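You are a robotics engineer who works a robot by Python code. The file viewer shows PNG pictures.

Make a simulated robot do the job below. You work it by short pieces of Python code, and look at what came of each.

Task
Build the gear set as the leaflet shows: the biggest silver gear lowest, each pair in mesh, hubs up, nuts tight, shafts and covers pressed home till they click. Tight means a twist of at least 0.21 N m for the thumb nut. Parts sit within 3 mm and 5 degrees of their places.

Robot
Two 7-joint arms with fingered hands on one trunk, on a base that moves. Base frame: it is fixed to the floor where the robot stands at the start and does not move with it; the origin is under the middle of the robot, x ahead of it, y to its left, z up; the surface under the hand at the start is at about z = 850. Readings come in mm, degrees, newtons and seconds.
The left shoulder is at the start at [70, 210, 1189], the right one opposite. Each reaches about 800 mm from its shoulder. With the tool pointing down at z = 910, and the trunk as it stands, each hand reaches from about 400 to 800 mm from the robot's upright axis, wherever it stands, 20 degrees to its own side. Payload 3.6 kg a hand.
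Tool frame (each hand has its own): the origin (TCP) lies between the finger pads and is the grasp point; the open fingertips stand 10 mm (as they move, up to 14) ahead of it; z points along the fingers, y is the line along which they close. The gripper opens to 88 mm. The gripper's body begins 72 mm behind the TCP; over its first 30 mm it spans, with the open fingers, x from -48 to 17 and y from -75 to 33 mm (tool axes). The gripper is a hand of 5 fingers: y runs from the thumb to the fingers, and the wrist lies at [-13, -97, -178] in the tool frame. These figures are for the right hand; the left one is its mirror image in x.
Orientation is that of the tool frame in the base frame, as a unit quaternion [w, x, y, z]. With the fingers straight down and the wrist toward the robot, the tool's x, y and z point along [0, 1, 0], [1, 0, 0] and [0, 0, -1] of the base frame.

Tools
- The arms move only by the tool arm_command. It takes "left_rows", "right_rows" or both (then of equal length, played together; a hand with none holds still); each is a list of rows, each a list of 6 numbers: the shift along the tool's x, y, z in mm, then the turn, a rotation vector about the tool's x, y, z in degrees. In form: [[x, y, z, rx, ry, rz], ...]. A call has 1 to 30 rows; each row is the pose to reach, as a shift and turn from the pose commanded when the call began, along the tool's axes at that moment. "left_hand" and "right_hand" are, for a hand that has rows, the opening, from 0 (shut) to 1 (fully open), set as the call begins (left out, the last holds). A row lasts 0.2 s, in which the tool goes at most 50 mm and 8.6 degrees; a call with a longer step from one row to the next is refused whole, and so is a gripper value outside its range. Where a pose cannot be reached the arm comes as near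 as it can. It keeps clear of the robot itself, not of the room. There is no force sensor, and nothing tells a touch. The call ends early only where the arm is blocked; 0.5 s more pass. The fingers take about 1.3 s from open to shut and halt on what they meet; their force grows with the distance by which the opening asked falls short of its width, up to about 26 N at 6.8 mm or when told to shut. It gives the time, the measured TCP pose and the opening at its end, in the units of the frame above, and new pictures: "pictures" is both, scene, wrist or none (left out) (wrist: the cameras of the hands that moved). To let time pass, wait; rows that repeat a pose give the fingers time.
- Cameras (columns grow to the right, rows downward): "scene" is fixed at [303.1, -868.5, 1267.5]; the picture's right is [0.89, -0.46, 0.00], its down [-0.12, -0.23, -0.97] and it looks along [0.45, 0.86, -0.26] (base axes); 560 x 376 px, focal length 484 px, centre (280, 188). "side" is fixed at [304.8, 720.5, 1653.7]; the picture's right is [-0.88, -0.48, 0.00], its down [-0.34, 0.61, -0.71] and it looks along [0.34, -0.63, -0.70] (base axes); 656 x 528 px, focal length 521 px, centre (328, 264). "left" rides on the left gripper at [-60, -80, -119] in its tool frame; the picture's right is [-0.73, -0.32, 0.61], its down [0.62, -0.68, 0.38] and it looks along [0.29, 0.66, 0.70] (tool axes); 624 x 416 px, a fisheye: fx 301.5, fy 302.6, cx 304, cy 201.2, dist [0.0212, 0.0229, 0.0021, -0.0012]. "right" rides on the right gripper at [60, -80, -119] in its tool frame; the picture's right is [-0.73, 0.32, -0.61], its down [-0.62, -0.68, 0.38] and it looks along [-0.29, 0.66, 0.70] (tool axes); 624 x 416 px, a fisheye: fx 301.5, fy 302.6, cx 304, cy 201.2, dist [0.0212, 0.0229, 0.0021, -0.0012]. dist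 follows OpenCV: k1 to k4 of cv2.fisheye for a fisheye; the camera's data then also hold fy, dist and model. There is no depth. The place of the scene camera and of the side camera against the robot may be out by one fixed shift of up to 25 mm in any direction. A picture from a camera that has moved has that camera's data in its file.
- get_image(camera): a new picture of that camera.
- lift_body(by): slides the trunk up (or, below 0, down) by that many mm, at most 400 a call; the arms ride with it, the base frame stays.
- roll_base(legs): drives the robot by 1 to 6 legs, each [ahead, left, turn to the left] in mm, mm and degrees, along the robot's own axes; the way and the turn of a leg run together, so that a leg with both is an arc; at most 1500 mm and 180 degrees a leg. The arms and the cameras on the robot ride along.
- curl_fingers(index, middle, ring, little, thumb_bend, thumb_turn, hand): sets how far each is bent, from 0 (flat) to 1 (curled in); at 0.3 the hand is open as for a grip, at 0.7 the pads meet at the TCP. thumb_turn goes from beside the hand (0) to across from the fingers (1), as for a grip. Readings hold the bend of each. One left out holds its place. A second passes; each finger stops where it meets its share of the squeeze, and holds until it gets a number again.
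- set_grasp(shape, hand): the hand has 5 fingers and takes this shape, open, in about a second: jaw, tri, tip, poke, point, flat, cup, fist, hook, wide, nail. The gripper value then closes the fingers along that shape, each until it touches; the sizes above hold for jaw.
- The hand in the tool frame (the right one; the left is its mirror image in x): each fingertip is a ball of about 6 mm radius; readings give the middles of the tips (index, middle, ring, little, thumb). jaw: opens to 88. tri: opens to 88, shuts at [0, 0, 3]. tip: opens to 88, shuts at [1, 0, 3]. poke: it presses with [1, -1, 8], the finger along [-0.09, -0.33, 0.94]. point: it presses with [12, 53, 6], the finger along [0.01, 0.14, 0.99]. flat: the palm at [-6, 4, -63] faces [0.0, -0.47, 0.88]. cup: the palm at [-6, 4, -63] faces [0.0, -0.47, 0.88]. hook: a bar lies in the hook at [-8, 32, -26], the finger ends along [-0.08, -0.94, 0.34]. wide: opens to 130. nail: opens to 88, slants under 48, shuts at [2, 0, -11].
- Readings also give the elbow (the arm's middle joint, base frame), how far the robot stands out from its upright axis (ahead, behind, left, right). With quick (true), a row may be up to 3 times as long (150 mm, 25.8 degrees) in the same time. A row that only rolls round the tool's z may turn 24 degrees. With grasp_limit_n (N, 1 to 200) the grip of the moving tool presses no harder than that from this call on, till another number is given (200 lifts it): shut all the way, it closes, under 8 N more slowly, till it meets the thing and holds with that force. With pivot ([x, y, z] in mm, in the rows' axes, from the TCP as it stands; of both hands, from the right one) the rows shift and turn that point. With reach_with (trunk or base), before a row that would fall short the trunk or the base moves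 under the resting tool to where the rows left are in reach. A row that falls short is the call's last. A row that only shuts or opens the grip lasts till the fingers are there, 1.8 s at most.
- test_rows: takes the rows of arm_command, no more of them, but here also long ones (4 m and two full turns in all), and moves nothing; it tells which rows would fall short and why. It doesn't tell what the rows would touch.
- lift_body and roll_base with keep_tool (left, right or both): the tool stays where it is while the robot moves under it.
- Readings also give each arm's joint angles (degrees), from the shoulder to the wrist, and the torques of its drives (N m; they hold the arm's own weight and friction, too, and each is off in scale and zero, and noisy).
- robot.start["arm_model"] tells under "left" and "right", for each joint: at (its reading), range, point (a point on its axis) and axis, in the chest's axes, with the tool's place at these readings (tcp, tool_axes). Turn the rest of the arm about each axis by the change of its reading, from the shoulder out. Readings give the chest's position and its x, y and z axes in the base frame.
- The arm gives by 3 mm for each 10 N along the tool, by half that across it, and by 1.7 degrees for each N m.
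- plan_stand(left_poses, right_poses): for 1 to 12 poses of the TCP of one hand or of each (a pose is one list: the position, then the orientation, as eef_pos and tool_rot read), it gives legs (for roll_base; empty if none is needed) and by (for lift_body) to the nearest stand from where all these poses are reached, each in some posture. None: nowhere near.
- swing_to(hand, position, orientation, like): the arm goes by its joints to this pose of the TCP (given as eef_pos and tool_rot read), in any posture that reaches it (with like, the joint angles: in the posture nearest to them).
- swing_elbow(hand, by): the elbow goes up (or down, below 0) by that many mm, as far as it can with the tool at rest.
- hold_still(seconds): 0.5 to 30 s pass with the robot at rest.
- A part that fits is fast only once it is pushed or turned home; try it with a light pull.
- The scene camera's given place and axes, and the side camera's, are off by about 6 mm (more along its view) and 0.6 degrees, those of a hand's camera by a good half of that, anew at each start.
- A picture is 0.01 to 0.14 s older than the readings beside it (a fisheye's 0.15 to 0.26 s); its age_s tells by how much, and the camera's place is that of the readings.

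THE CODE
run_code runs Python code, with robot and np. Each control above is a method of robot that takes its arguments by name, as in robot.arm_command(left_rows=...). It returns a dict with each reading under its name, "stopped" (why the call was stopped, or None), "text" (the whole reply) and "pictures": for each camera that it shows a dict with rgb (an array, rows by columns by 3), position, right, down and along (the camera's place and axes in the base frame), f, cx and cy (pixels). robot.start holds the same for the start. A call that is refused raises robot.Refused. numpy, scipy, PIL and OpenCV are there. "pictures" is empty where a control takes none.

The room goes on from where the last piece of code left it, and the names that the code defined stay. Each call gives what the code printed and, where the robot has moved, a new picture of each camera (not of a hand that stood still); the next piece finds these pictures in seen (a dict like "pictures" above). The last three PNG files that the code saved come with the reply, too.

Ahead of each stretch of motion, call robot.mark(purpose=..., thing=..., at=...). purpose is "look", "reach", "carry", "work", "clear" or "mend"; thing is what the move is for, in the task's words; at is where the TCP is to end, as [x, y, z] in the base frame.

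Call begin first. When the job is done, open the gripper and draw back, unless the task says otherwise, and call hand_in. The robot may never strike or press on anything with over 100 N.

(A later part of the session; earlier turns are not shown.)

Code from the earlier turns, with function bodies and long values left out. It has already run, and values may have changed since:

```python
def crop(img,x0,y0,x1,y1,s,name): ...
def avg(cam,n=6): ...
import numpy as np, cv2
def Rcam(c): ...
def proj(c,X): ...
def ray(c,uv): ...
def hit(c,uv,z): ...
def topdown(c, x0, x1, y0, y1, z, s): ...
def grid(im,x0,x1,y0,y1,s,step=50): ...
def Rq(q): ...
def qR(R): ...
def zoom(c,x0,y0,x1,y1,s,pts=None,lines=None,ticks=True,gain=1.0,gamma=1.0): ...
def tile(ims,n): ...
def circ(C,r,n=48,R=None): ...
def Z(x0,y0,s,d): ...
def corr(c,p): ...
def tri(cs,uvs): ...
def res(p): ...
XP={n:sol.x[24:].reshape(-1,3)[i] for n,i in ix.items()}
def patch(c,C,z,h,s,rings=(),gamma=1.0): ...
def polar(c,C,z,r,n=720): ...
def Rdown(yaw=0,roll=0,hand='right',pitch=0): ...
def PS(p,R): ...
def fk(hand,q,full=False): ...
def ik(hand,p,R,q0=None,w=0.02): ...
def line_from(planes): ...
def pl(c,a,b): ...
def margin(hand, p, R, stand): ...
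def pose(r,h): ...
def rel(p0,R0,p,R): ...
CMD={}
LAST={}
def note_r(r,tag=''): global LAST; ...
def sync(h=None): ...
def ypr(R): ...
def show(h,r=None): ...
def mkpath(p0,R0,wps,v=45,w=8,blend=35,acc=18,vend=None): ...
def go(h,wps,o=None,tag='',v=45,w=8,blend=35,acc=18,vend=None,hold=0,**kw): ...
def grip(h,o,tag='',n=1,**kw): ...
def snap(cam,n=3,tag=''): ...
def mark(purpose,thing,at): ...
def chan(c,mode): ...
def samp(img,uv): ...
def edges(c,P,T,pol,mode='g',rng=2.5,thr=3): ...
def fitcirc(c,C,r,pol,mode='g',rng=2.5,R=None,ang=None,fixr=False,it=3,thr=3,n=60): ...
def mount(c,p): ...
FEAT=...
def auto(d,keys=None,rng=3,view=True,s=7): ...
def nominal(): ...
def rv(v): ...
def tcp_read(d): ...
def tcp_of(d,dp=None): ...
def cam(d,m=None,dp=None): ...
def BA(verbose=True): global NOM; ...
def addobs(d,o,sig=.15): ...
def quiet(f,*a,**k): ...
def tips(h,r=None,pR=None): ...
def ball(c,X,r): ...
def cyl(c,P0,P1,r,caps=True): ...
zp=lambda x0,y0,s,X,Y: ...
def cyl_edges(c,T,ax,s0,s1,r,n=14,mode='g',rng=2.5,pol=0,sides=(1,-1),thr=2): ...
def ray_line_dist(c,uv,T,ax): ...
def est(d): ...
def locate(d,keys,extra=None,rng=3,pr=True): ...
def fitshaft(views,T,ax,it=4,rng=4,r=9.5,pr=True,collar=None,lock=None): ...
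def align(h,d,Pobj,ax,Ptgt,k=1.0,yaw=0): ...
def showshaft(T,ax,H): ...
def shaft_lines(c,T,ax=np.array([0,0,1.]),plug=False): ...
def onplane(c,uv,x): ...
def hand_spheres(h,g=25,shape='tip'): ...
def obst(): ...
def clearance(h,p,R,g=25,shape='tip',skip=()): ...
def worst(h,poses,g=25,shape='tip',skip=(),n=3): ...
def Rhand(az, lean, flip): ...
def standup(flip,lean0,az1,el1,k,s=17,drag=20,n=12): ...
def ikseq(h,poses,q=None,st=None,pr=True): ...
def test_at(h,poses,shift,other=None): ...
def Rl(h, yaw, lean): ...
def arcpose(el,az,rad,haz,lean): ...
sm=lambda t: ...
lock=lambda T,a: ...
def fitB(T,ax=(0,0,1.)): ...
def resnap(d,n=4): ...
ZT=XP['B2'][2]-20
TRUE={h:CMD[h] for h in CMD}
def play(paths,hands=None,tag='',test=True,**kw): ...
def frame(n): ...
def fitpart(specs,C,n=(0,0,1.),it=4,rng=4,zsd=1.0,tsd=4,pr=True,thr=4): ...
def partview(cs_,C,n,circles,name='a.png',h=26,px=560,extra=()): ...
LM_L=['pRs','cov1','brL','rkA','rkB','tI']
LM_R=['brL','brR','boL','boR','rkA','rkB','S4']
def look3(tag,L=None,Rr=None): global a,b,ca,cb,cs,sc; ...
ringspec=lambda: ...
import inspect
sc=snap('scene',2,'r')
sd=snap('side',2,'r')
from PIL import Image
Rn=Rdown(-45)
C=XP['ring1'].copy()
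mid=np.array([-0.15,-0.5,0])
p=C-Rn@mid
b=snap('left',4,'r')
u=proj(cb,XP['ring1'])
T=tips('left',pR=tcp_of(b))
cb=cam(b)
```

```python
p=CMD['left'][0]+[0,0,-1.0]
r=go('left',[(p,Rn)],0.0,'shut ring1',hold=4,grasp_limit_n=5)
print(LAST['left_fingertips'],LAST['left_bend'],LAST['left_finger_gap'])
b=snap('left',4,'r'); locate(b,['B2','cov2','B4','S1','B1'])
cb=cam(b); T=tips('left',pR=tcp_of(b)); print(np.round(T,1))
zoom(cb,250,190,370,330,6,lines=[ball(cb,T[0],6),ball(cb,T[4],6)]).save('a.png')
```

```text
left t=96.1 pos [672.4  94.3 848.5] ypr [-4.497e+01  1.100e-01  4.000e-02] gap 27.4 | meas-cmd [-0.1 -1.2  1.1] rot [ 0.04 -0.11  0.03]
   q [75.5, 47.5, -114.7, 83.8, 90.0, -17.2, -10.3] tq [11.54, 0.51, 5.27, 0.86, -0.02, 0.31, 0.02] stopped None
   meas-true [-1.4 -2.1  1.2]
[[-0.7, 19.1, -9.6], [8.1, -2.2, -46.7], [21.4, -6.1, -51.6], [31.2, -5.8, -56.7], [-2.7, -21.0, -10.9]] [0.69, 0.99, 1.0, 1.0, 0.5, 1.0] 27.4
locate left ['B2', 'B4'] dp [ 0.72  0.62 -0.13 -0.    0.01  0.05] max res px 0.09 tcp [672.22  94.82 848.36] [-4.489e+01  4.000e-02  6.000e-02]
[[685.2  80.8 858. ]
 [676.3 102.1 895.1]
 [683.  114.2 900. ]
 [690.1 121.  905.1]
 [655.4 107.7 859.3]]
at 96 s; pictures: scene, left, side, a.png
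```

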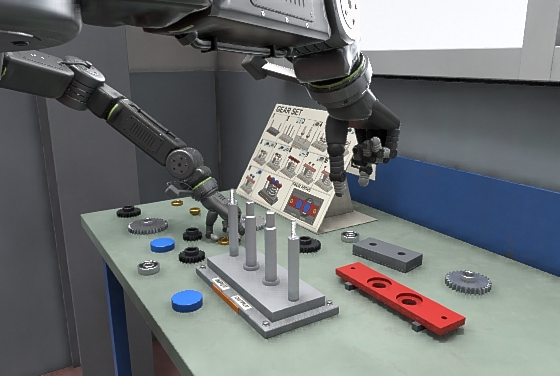

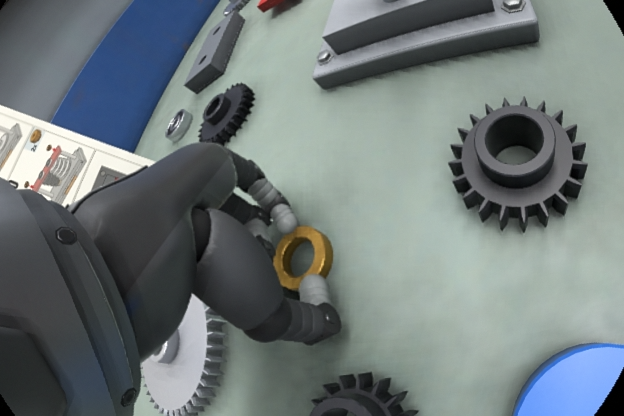

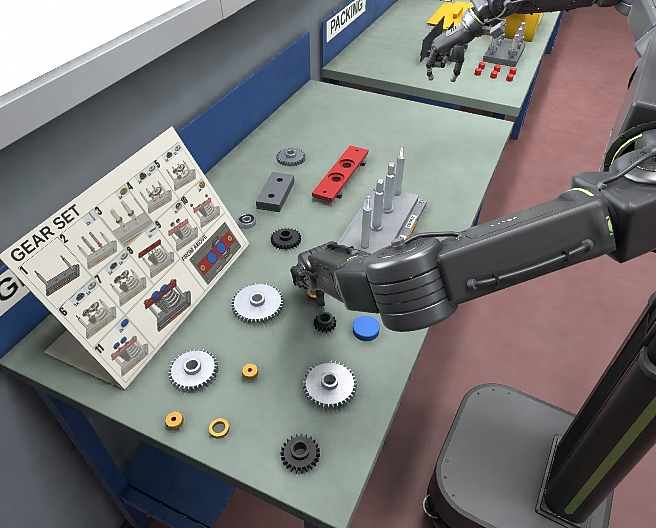

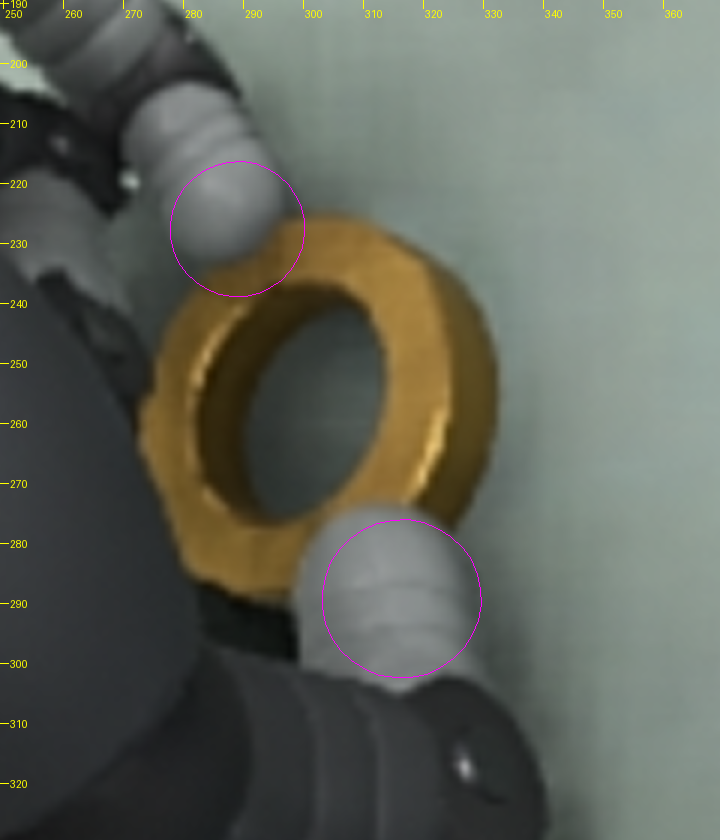

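```python
a=snap('right',4,'r'); locate(a,LM_R); sc=snap('scene',2,'r'); ca,cs=cam(a),cam(sc)
f=fitcirc(cb,XP['ring1'],10.35,1,'brass',5); print(f['C'],f['r'],f['rms'],f['share'])
f2=fitcirc(cb,f['C'],16.4,-1,'brass',3); print(f2['C'],f2['r'],f2['rms'],f2['share'])
p,R=tcp_of(b); print(R.T@(f['C']-p), R.T@(f2['C']-p))
res=fitpart([(cb,16.4,0,-1,'brass',-1),(cb,10.35,0,1,'R',0),(cb,16.4,-6,-1,'brass',1)],f['C']); print(res)
partview([cb,ca],res[0],res[1],[(16.4,0),(10.35,0),(16.4,-6)],'a.png')
```

```text
locate right ['brL', 'brR', 'boL', 'boR', 'rkA', 'rkB', 'S4'] dp [ 0.04 -0.12 -0.09 -0.06  0.01 -0.04] max res px 0.28 tcp [ 629.42 -429.75 1115.71] [ 2.206e+01  1.600e-01 -1.000e-02]
[673.15258245  94.84242959 858.31721756] 10.1891248461516 0.1985135093271725 0.9833333333333333
[673.18795616  94.90328018 858.31721756] 16.36805016412746 0.22227315156912636 0.5666666666666667
[ 0.68732777  0.64592091 -9.95578416] [ 0.75540447  0.62804221 -9.95569499]
part [672.99  94.83 858.49] tilt [-0.25 -0.12] inliers [22, 63, 15] bias [-0.1  -0.2   0.11]
(array([672.98793986,  94.83231883, 858.48878928]), array([-0.00438446, -0.00215441,  0.99998807]))
at 96 s; pictures: a.png
```

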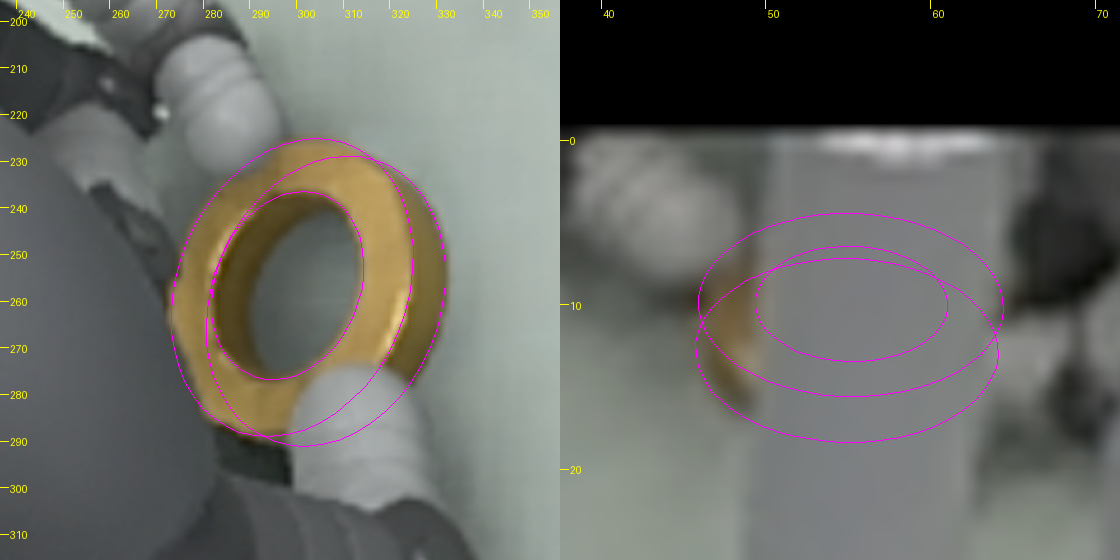

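```python
p0=CMD['left'][0].copy()
mark('mend','brass spacer',p0+[0,0,30])
r=go('left',[(p0+[0,0,30],Rn)],None,'lift ring1',v=8,acc=4)
print(LAST['left_fingertips'],LAST['left_bend'],LAST['left_finger_gap'])
b=snap('left',4,'r'); locate(b,['B2','cov2','B4','S1','B1'])
cb=cam(b); T=tips('left',pR=tcp_of(b)); print(np.round(T,1))
zoom(cb,250,190,370,330,6,lines=[ball(cb,T[0],6),ball(cb,T[4],6)]).save('a.png')
```

```text
left t=97.6 pos [672.5  94.6 877.8] ypr [-4.497e+01  1.100e-01  4.000e-02] gap 27.2 | meas-cmd [ 0.  -0.9  0.4] rot [ 0.04 -0.11  0.03]
   q [79.1, 50.1, -114.2, 88.3, 87.4, -20.4, -6.5] tq [12.4, 0.89, 5.88, 1.17, -0.07, 0.31, 0.07] stopped None
   meas-true [-1.3 -1.8  0.5]
[[-0.7, 19.1, -9.6], [7.3, -1.4, -47.5], [21.9, -5.6, -53.8], [31.1, -5.2, -57.8], [-2.7, -21.0, -10.9]] [0.69, 0.99, 1.0, 1.0, 0.5, 1.0] 27.2
locate left ['B2', 'B4', 'S1'] dp [-0.09  0.8  -1.08 -0.01  0.02  0.04] max res px 0.12 tcp [672.4  95.1 876.8] [-4.489e+01  2.000e-02  5.000e-02]
[[685.4  81.1 886.4]
 [676.5 101.2 924.3]
 [683.9 114.5 930.6]
 [690.6 120.8 934.6]
 [655.6 108.  887.7]]
at 98 s; pictures: scene, left, side, a.png
```

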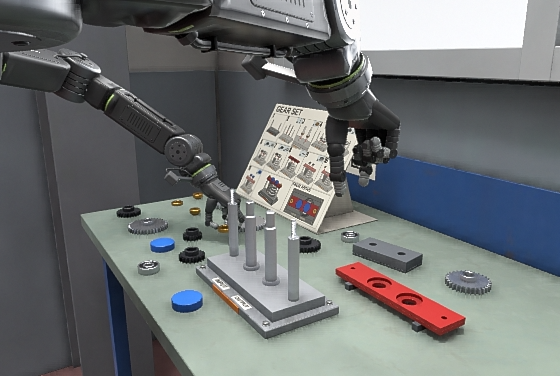

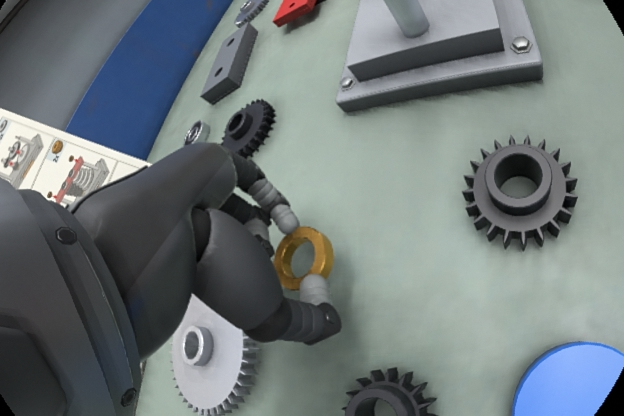

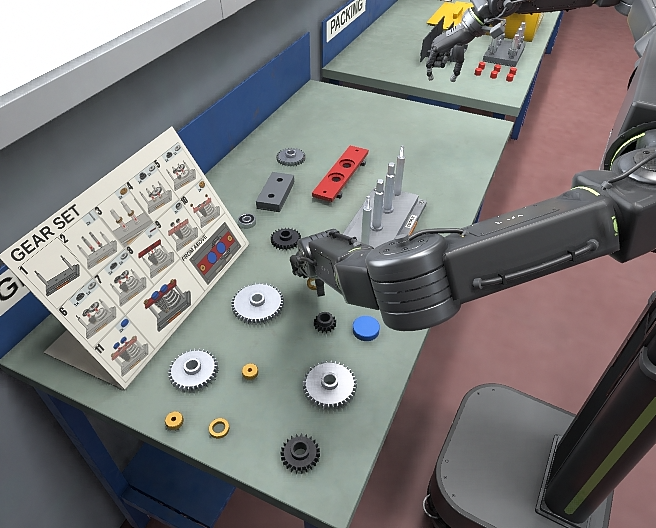

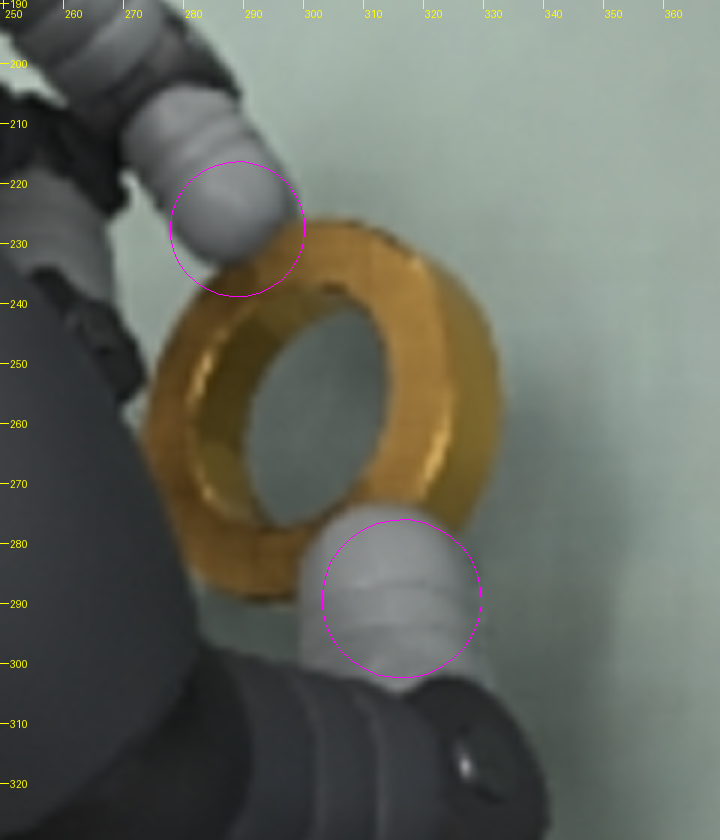

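```python
for k in ['ring1']: XP['ring1b']=XP.pop('ring1')
RT=np.array([0.7,0.65,-10.0])   # ring top centre in the tool
CMD['left']=(np.array([672.4,95.1,877.5]),CMD['left'][1])
tgt=XP['tI']+[0,0,16]-Rn@RT      # ring bottom 10 above the shaft top
print(tgt)
mark('carry','brass spacer',tgt)
wps=[(np.array([668,60,990.]),Rn),(np.array([655,-10,1040.]),Rn),(np.array([640,-100,1036.]),Rn),(tgt,Rn)]
r=go('left',wps,None,'carry ring1',v=32,acc=9,blend=40)
print(LAST['left_fingertips'],LAST['left_finger_gap'])
look3('r1')
p,R=tcp_of(b); C=p+R@RT
res=fitpart(ringspec(),C); print(res[0]-XP['tI'], R.T@(res[0]-p))
partview([cb,ca,cs],res[0],res[1],[(16.4,0),(10.35,0),(16.4,-6)],'a.png',h=45)
```

```text
[ 637.20909823 -123.1502721  1017.56686036]
left t=100.8 pos [ 636.  -123.1 1016.9] ypr [-44.97   0.06   0.15] gap 26.2 | meas-cmd [-1.2  0.1 -0.7] rot [ 0.15 -0.06  0.03]
   q [93.1, 29.0, -107.5, 105.4, 61.4, -44.4, 45.9] tq [12.61, -1.31, 6.78, 0.84, -0.32, 0.27, 0.06] stopped None
   meas-true [-2.6 -1.2 -0.5]
[[-0.7, 19.1, -9.6], [7.3, -1.4, -47.5], [21.9, -5.6, -53.8], [31.1, -5.2, -57.8], [-0.9, -20.9, -10.5]] 26.2
locate right ['brL', 'brR', 'boL', 'boR', 'rkA', 'rkB', 'S4'] dp [ 0.13  0.03  0.08  0.   -0.03 -0.04] max res px 0.17 tcp [ 629.4  -430.62 1115.38] [2.205e+01 1.800e-01 1.000e-02]
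locate left ['pRs', 'cov1'] dp [0.87 1.32 0.25 0.01 0.02 0.09] max res px 0.33 tcp [ 637.16 -122.05 1018.18] [-4.489e+01  3.000e-02  1.300e-01]
part [ 639.45 -120.72 1025.36] tilt [-2.95  4.94] inliers [49, 32, 26, 9, 29, 9] bias [-0.18  0.7  -0.06 -0.12 -0.11 -0.09]
[ 1.28206156  2.39126159 13.79528336] [ 2.56638495  0.67685509 -7.17531484]
at 101 s; pictures: scene, left, side, a.png
```

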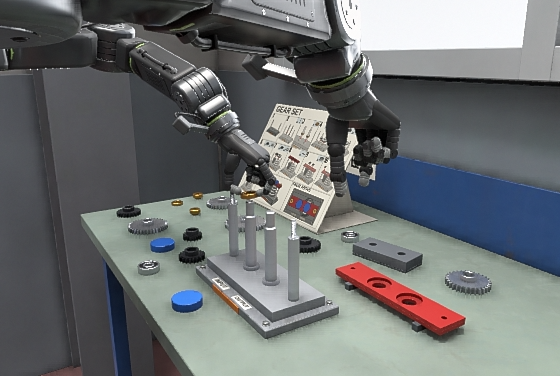

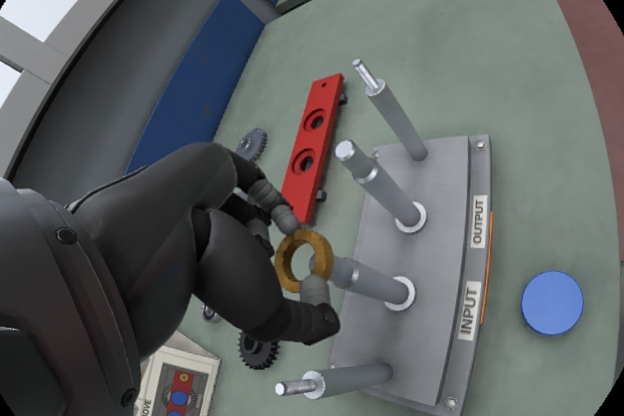

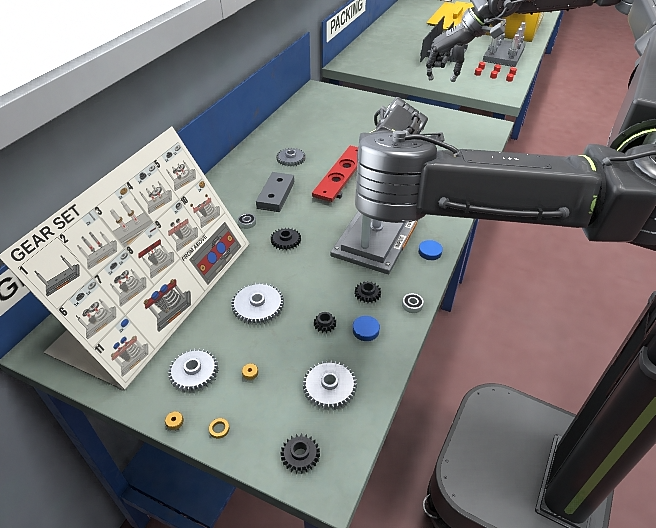

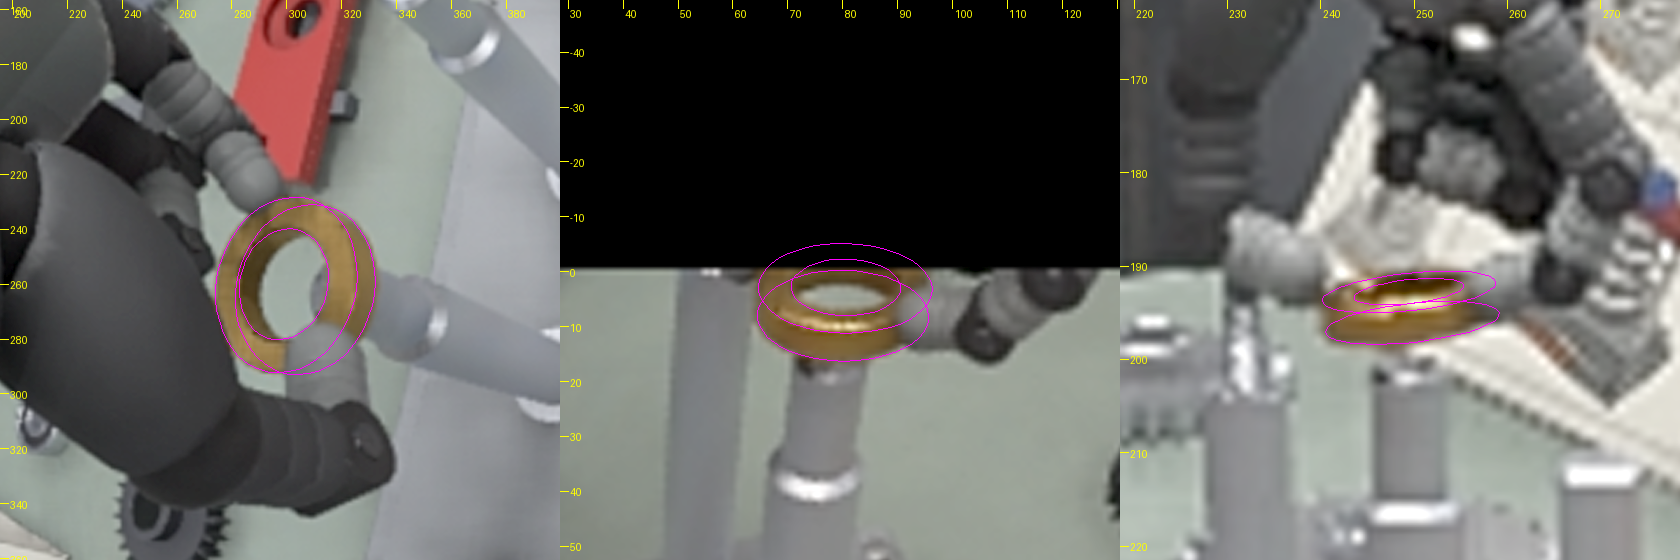

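```python
p0=CMD['left'][0].copy(); d=np.array([-1.3,-2.4,0])
pe=p0+d+[0,0,-27]
mark('carry','brass spacer',pe)
path=[(p0+d+[0,0,-2],Rn),(p0+d+[0,0,-7],Rn),(p0+d+[0,0,-14],Rn),(p0+d+[0,0,-22],Rn),(pe,Rn)]
r=play({'left':path},None,'ring1 on')
print(LAST['left_fingertips'],LAST['left_finger_gap'])
look3('r1')
p,R=tcp_of(b); C=p+R@np.array([2.5,0.7,-7.2])
res=fitpart(ringspec(),C); print(res[0]-XP['tI'], R.T@(res[0]-p))
partview([cb,ca,cs],res[0],res[1],[(16.4,0),(10.35,0),(16.4,-6)],'a.png',h=45)
```

```text
left t=102.4 pos [ 636.  -127.   990.2] ypr [-44.97   0.     0.  ] gap 26.1 | meas-cmd [ 0.1 -1.4 -0.4] rot [0.   0.   0.03]
   q [89.4, 27.9, -108.0, 103.7, 57.0, -43.2, 47.6] tq [12.66, -1.25, 6.58, 0.66, -0.34, 0.28, 0.06] stopped None
   meas-true [-1.3 -2.7 -0.2]
[[-0.7, 19.1, -9.6], [7.3, -1.4, -47.5], [21.9, -5.6, -53.8], [31.1, -5.2, -57.8], [-0.9, -20.9, -10.5]] 26.1
locate right ['brL', 'brR', 'boL', 'boR', 'rkA', 'rkB', 'S4'] dp [ 0.16  0.06  0.07  0.02 -0.04 -0.03] max res px 0.09 tcp [ 629.42 -430.68 1115.37] [2.206e+01 1.900e-01 2.000e-02]
locate left ['pRs', 'cov1'] dp [ 0.13  0.76  0.62  0.01  0.02 -0.01] max res px 0.16 tcp [ 636.2  -126.59  990.54] [-4.494e+01 -4.000e-02  5.000e-02]
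part [ 638.51 -125.24  997.81] tilt [-0.61  3.06] inliers [36, 31, 22, 20, 35, 31, 17] bias [-0.26  0.75  0.   -0.02  0.55 -0.02  0.23]
[  0.34734127  -2.12858081 -13.75297806] [ 2.58888819  0.67445427 -7.27187927]
at 102 s; pictures: scene, left, side, a.png
```

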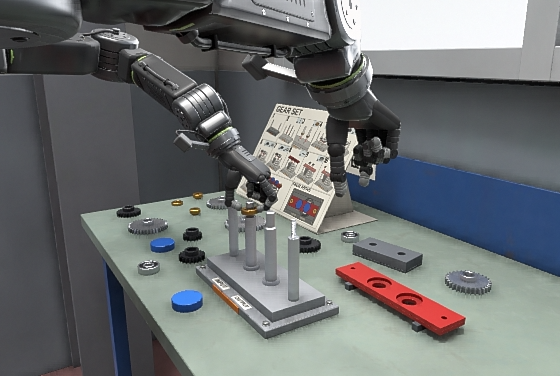

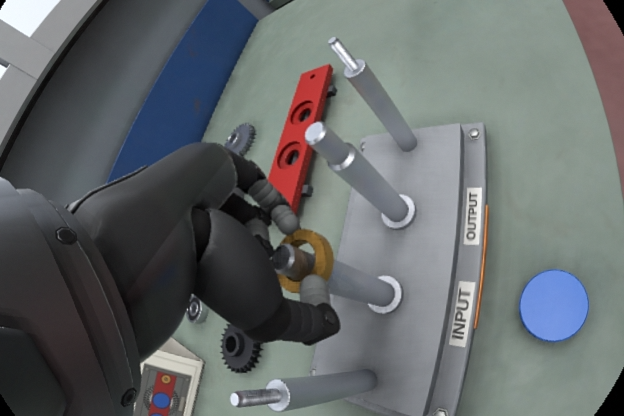

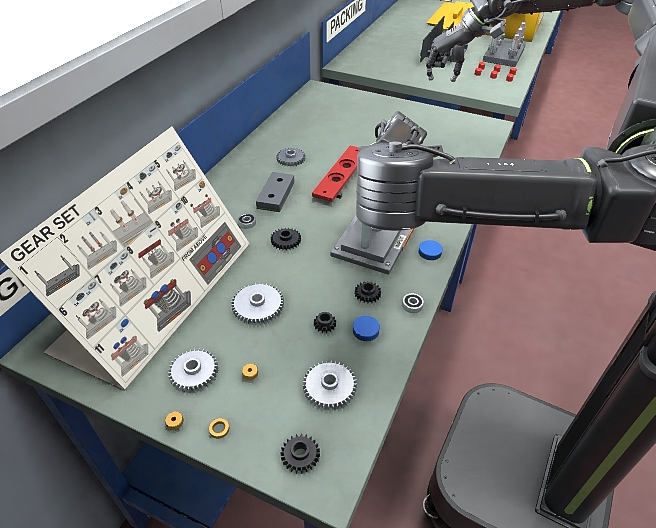

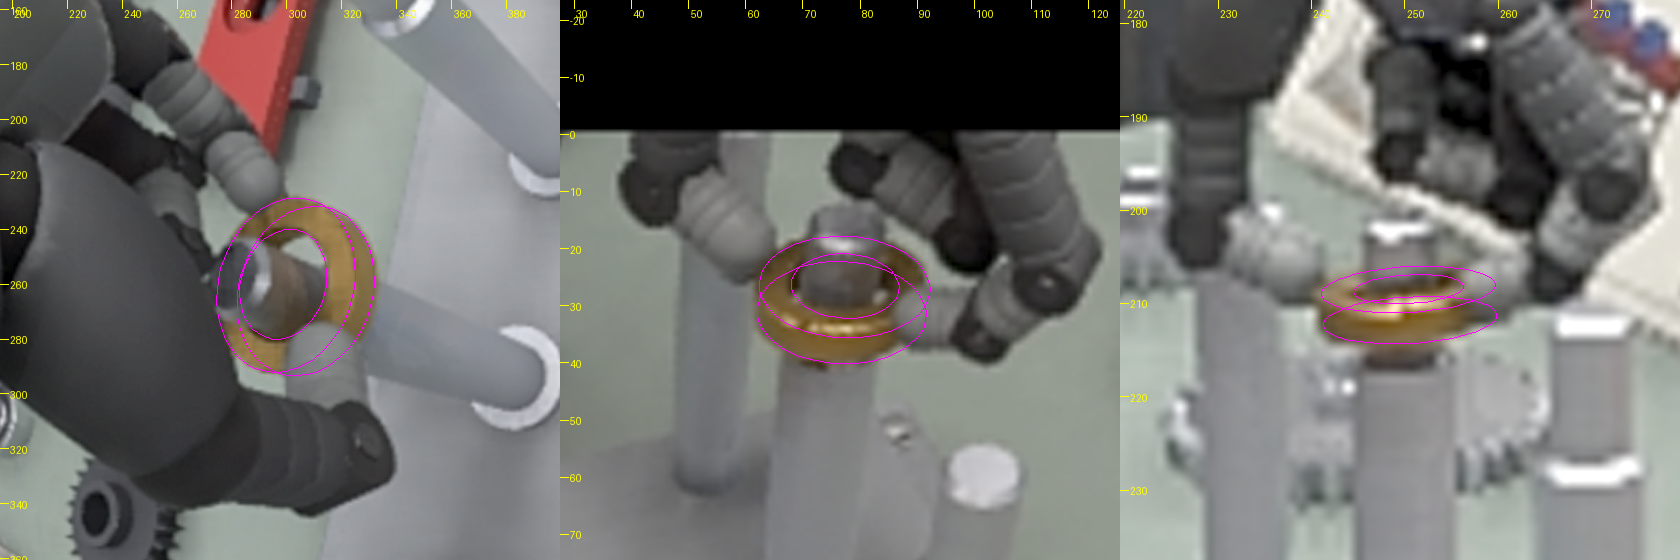

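```python
p0=CMD['left'][0].copy()
pe=p0+[-0.2,1.6,-6.5]
r=play({'left':[(p0+[-0.2,1.6,-2],Rn),(pe,Rn)]},None,'ring1 down')
mark('clear','brass spacer',pe)
r=grip('left',0.5,'release ring1',n=3)
print(LAST['left_fingertips'],LAST['left_finger_gap'])
look3('r1')
u=proj(ca,XP['hI']+[0,0,60]); 
tile([zoom(ca,30,0,190,160,4),zoom(cb,260,200,420,360,4),zoom(cs,200,170,310,280,640/110)],3).save('a.png')
```

```text
left t=103.2 pos [ 635.9 -125.3  986.1] ypr [-44.97   0.21   0.09] gap 26.1 | meas-cmd [ 0.2 -1.3  2. ] rot [ 0.09 -0.21  0.03]
   q [89.5, 27.8, -109.1, 103.4, 56.4, -42.2, 48.2] tq [11.43, -1.46, 4.8, 1.37, 0.1, 0.15, 0.02] stopped None
   meas-true [-1.2 -2.6  2.2]
left t=105.3 pos [ 635.1 -124.7  989.6] ypr [-44.97   0.45  -0.19] gap 42.2 | meas-cmd [-0.6 -0.7  5.5] rot [-0.19 -0.45  0.03]
   q [89.7, 28.0, -108.9, 103.7, 56.2, -42.3, 48.3] tq [8.13, -1.94, 2.47, 0.09, -0.02, -0.12, 0.02] stopped None
[[-0.6, 27.8, -9.9], [6.7, -3.7, -39.8], [21.4, -5.5, -45.8], [31.4, -6.7, -53.2], [-0.1, -29.0, -11.5]] 42.2
locate right ['brL', 'brR', 'boL', 'boR', 'rkA', 'rkB', 'S4'] dp [ 0.2   0.25  0.3   0.04 -0.09  0.01] max res px 0.43 tcp [ 628.72 -429.43 1115.67] [22.09  0.2   0.03]
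locate left ['pRs', 'cov1'] dp [ 0.23  0.78 -0.12  0.03  0.01  0.01] max res px 0.08 tcp [ 635.2  -124.11  989.49] [-44.92   0.5   -0.15]
at 105 s; pictures: scene, left, side, a.png
```

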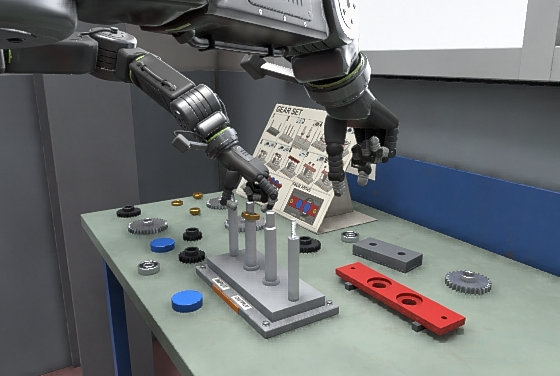

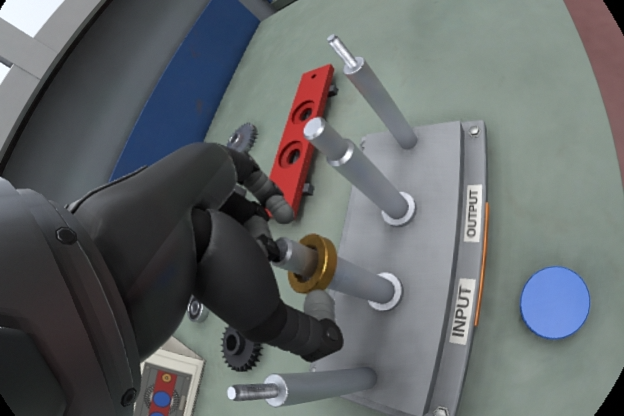

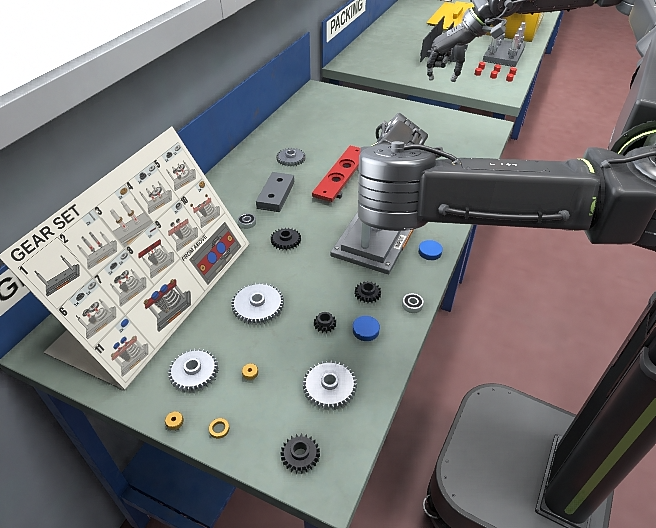

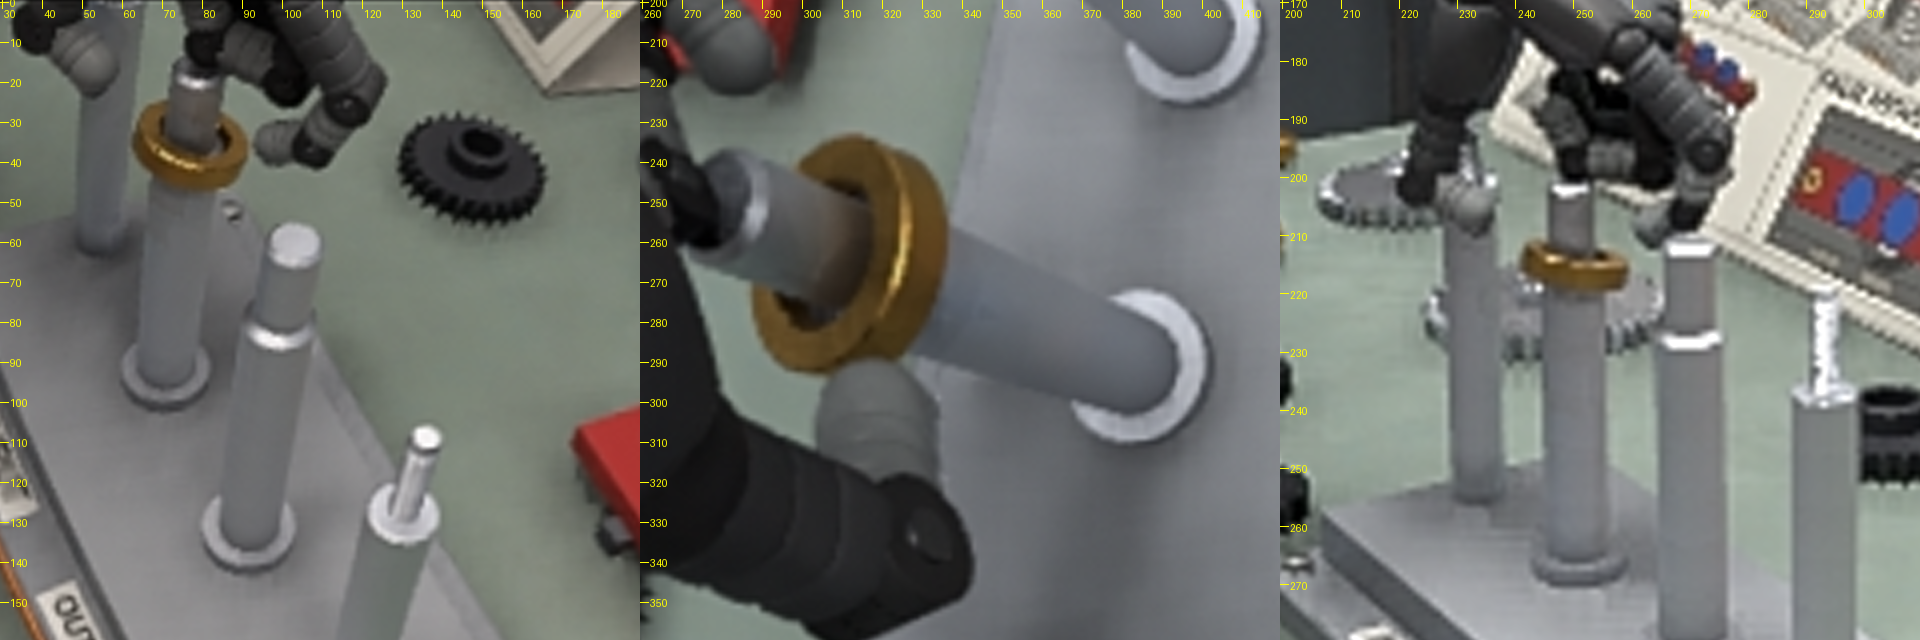

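```python
C0=XP['tI']+[1,-1,-23]
n0=np.array([.1,-.1,1.]); n0/=np.linalg.norm(n0)
res=fitpart(ringspec(),C0,n0,zsd=3,tsd=10); res=fitpart(ringspec(),res[0],res[1],zsd=3,tsd=10); print(res[0]-XP['tI'],res[1])
partview([cb,ca,cs],res[0],res[1],[(16.4,0),(10.35,0),(16.4,-6)],'a.png',h=30)
print(np.round(tips('left',pR=tcp_of(b))-XP['tI'],1))
u=proj(ca,XP['tO']-[0,0,25]); u2=proj(cb,XP['tO']-[0,0,20])
tile([zoom(ca,int(u[0])-20,int(u[1])-25,int(u[0])+20,int(u[1])+15,16),zoom(cb,int(u2[0])-35,int(u2[1])-35,int(u2[0])+35,int(u2[1])+35,640/70)],2).save('b.png')
```

```text
part [ 640.   -123.14  987.56] tilt [11.42  1.1 ] inliers [41, 26, 27, 30, 37, 31, 18] bias [-0.22 -0.17 -0.24 -0.01  0.21 -0.01 -0.15]
part [ 640.   -123.15  987.58] tilt [11.47  1.06] inliers [39, 31, 27, 30, 37, 31, 17] bias [-0.2  -0.22 -0.25 -0.02  0.19  0.01 -0.14]
[  1.8326533   -0.03985816 -23.99073295] [0.2001123  0.01848776 0.97959853]
[[ 16.2 -21.  -12. ]
 [ -1.2   6.5  17.7]
 [  7.9  18.2  23.8]
 [ 14.   26.1  31.2]
 [-23.7  19.4 -10.8]]
at 105 s; pictures: a.png, b.png
```

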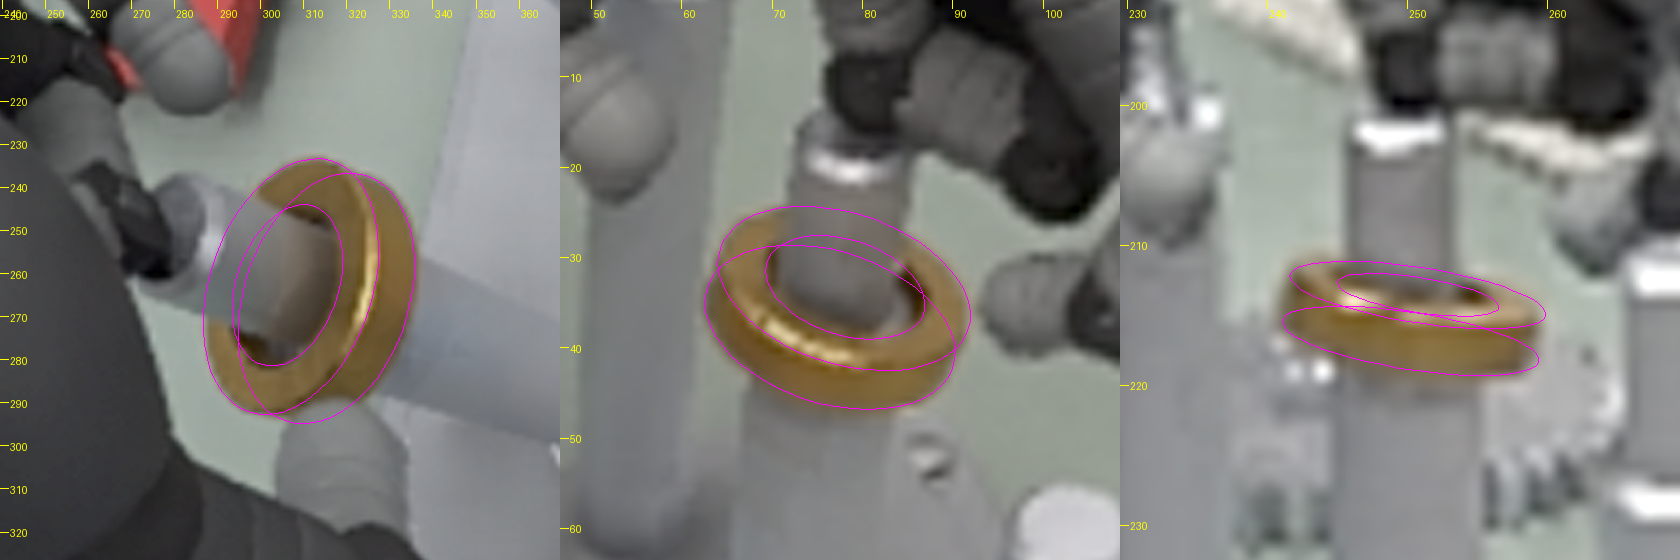

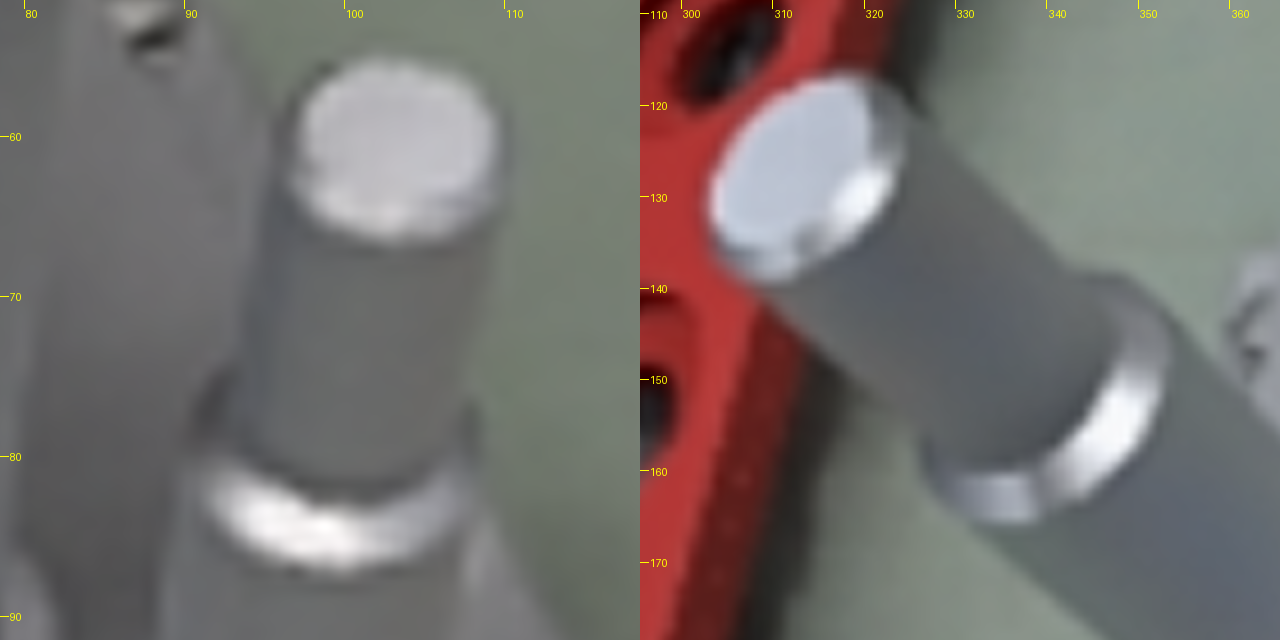

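```python
p0=np.array([635.2,-124.1,989.5]); pc=CMD['left'][0].copy(); print(pc)
X,Y=Rn[:,0],Rn[:,1]
base=pc*[1,1,0]+[0,0,0]
off=p0[:2]-pc[:2]; print(off)
def P(sx,sy,z): return np.r_[(pc+sx*X+sy*Y)[:2],z]
ex=np.array([1.,0,0])
path=[P(0,0,993.5),P(8,0,994),P(16,0,991),P(17,-1,982),P(17,-3,974),P(16,-5.5,972.5)-ex*0,P(16,-6.6,972.5)-ex*2.0,P(16,-6.6,972.5)-ex*2.5,P(17,-3,973.5)]
for p in path[2:]:
    print(np.round(p,1),clearance('left',p,Rn,g=43,shape='tip'))
```

```text
[ 635.70909823 -123.9502721   984.06686036]
[-0.50909823 -0.1497279 ]
[ 647.  -112.6  991. ] {'postL': (np.float64(17.308631998991427), array([ -0.  , -45.  ,  -1.75])), 'studL': (np.float64(19.446495366383925), array([ -0.  , -47.75, -30.  ])), 'postR': (np.float64(101.93626572662208), array([-2.4, 51. , -8. ])), 'studR': (np.float64(106.63004591317187), array([ -3.975,  46.875, -23.   ])), 'shI': (np.float64(27.8942847724392), array([-1., 43.,  3.])), 'shItip': (np.float64(8.161432721186173), array([  7.,   4., -26.])), 'shO': (np.float64(43.23641520416073), array([-1.7, 47. , -2.5])), 'shOtip': (np.float64(41.64801402991156), array([ -4.5,  45.5, -28. ])), 'plate': (np.float64(97.14680895970855), array([ -0., -43.,   3.])), 'foot': (np.float64(115.14680895970855), array([ -0., -43.,   3.])), 'table': (np.float64(128.84680895970854), array([ -0., -43.,   3.]))}
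[ 647.  -111.2  982. ] {'postL': (np.float64(15.084361069834195), array([ -0.  , -49.  , -11.25])), 'studL': (np.float64(17.659762731054666), array([ -0.        , -45.58333333, -39.33333333])), 'postR': (np.float64(102.80767021842017), array([-2.4, 51. , -8. ])), 'studR': (np.float64(107.99797656092828), array([ -3.975,  46.875, -23.   ])), 'shI': (np.float64(20.261828122979033), array([  7.,   4., -26.])), 'shItip': (np.float64(7.747763149214949), array([  7.,   4., -26.])), 'shO': (np.float64(42.44934458726385), array([-2.4, 51. , -8. ])), 'shOtip': (np.float64(42.03475400425371), array([ -4.85,  43.25, -31.8 ])), 'plate': (np.float64(88.14680895970855), array([ -0., -43.,   3.])), 'foot': (np.float64(106.14680895970855), array([ -0., -43.,   3.])), 'table': (np.float64(119.84680895970855), array([ -0., -43.,   3.]))}
[ 645.6 -109.8  974. ] {'postL': (np.float64(14.361450432511774), array([ -0., -51., -16.])), 'studL': (np.float64(16.6683465441785), array([ -0.        , -42.42857143, -48.42857143])), 'postR': (np.float64(103.73013839201356), array([ -2.925,  49.625, -13.   ])), 'studR': (np.float64(109.01732017341921), array([ -3.45,  48.25, -18.  ])), 'shI': (np.float64(13.348438520901102), array([  7.,   4., -26.])), 'shItip': (np.float64(7.683442058812586), array([  7.,   4., -26.])), 'shO': (np.float64(41.718213611794674), array([ -3.45,  48.25, -18.  ])), 'shOtip': (np.float64(42.386947434054505), array([ -5.2,  41. , -35.6])), 'plate': (np.float64(80.14680895970855), array([ -0., -43.,   3.])), 'foot': (np.float64(98.14680895970855), array([ -0., -43.,   3.])), 'table': (np.float64(111.84680895970855), array([ -0., -43.,   3.]))}
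[ 643.1 -108.7  972.5] {'postL': (np.float64(15.385537006856893), array([ -0.        , -49.91666667, -20.66666667])), 'studL': (np.float64(17.06123206159605), array([ -0.        , -42.42857143, -48.42857143])), 'postR': (np.float64(104.13368200242316), array([-2.4, 51. , -8. ])), 'studR': (np.float64(109.43368200242315), array([-2.4, 51. , -8. ])), 'shI': (np.float64(11.570383050622919), array([  7.25,   9.75, -26.  ])), 'shItip': (np.float64(6.871532071711725), array([  7.,   4., -26.])), 'shO': (np.float64(40.944977112609095), array([ -3.45,  48.25, -18.  ])), 'shOtip': (np.float64(42.07588822037997), array([ -4.5,  45.5, -28. ])), 'plate': (np.float64(78.64680895970855), array([ -0., -43.,   3.])), 'foot': (np.float64(96.64680895970855), array([ -0., -43.,   3.])), 'table': (np.float64(110.34680895970855), array([ -0., -43.,   3.]))}
[ 640.4 -108.   972.5] {'postL': (np.float64(17.145685126953957), array([ -0.        , -49.91666667, -20.66666667])), 'studL': (np.float64(18.294921572493756), array([ -0.        , -42.42857143, -48.42857143])), 'postR': (np.float64(104.22100250071641), array([-2.4, 51. , -8. ])), 'studR': (np.float64(109.5210025007164), array([-2.4, 51. , -8. ])), 'shI': (np.float64(10.63496482050946), array([  7.25,   9.75, -26.  ])), 'shItip': (np.float64(5.2718576550096135), array([  7.25,   9.75, -26.  ])), 'shO': (np.float64(40.12356725950346), array([ -3.45,  48.25, -18.  ])), 'shOtip': (np.float64(41.389774583376145), array([ -4.5,  45.5, -28. ])), 'plate': (np.float64(78.64680895970855), array([ -0., -43.,   3.])), 'foot': (np.float64(96.64680895970855), array([ -0., -43.,   3.])), 'table': (np.float64(110.34680895970855), array([ -0., -43.,   3.]))}
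[ 639.9 -108.   972.5] {'postL': (np.float64(17.55452357360748), array([ -0.        , -49.91666667, -20.66666667])), 'studL': (np.float64(18.637894989731922), array([ -0.        , -42.42857143, -48.42857143])), 'postR': (np.float64(104.107646966169), array([-2.4, 51. , -8. ])), 'studR': (np.float64(109.407646966169), array([-2.4, 51. , -8. ])), 'shI': (np.float64(10.441400495169862), array([  7.25,   9.75, -26.  ])), 'shItip': (np.float64(4.913679521744539), array([  7.25,   9.75, -26.  ])), 'shO': (np.float64(39.86907647873496), array([ -2.925,  49.625, -13.   ])), 'shOtip': (np.float64(41.15692728132197), array([ -4.5,  45.5, -28. ])), 'plate': (np.float64(78.64680895970855), array([ -0., -43.,   3.])), 'foot': (np.float64(96.64680895970855), array([ -0., -43.,   3.])), 'table': (np.float64(110.34680895970855), array([ -0., -43.,   3.]))}
[ 645.6 -109.8  973.5] {'postL': (np.float64(14.337852136309749), array([ -0., -51., -16.])), 'studL': (np.float64(16.584399568688617), array([ -0.        , -42.42857143, -48.42857143])), 'postR': (np.float64(103.73013839201356), array([ -2.925,  49.625, -13.   ])), 'studR': (np.float64(109.01732017341921), array([ -3.45,  48.25, -18.  ])), 'shI': (np.float64(12.946465577628743), array([  7.,   4., -26.])), 'shItip': (np.float64(7.683442058812586), array([  7.,   4., -26.])), 'shO': (np.float64(41.638025135645535), array([ -3.45,  48.25, -18.  ])), 'shOtip': (np.float64(42.386947434054505), array([ -5.2,  41. , -35.6])), 'plate': (np.float64(79.64680895970855), array([ -0., -43.,   3.])), 'foot': (np.float64(97.64680895970855), array([ -0., -43.,   3.])), 'table': (np.float64(111.34680895970855), array([ -0., -43.,   3.]))}
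at 105 s; pictures: none, as the robot has not moved
```

```python
mark('mend','brass spacer',path[6])
r=play({'left':[(p,Rn) for p in path]},None,'nudge ring1')
print(LAST['left_fingertips'],LAST['left_finger_gap'])
look3('r1')
tile([zoom(ca,30,0,190,160,4),zoom(cb,280,180,440,340,4),zoom(cs,200,170,310,280,640/110)],3).save('a.png')
```

```text
left t=107.8 pos [ 646.3 -109.1  973.1] ypr [-4.497e+01 -4.000e-02  1.100e-01] gap 42.7 | meas-cmd [ 0.7  0.7 -0.4] rot [0.11 0.04 0.03]
   q [88.0, 29.6, -109.4, 101.7, 57.0, -40.2, 44.8] tq [13.51, -1.28, 6.49, 0.79, -0.17, 0.29, -0.01] stopped None
   meas-true [-0.7 -0.6 -0.2]
[[-1.2, 28.4, -9.1], [7.6, -3.7, -38.5], [21.4, -5.5, -45.8], [31.3, -6.1, -52.1], [-0.1, -29.0, -11.5]] 42.7
locate right ['brL', 'brR', 'boL', 'boR', 'rkA', 'rkB', 'S4'] dp [-0.13 -0.04 -0.06 -0.    0.01 -0.01] max res px 0.13 tcp [ 629.83 -430.51 1115.54] [22.06  0.13  0.  ]
locate left ['pRs', 'cov1'] dp [-1.32  0.5  -0.68  0.07  0.06 -0.02] max res px 0.15 tcp [ 644.7  -109.4   972.95] [-44.98  -0.07   0.15]
at 108 s; pictures: scene, left, side, a.png
```

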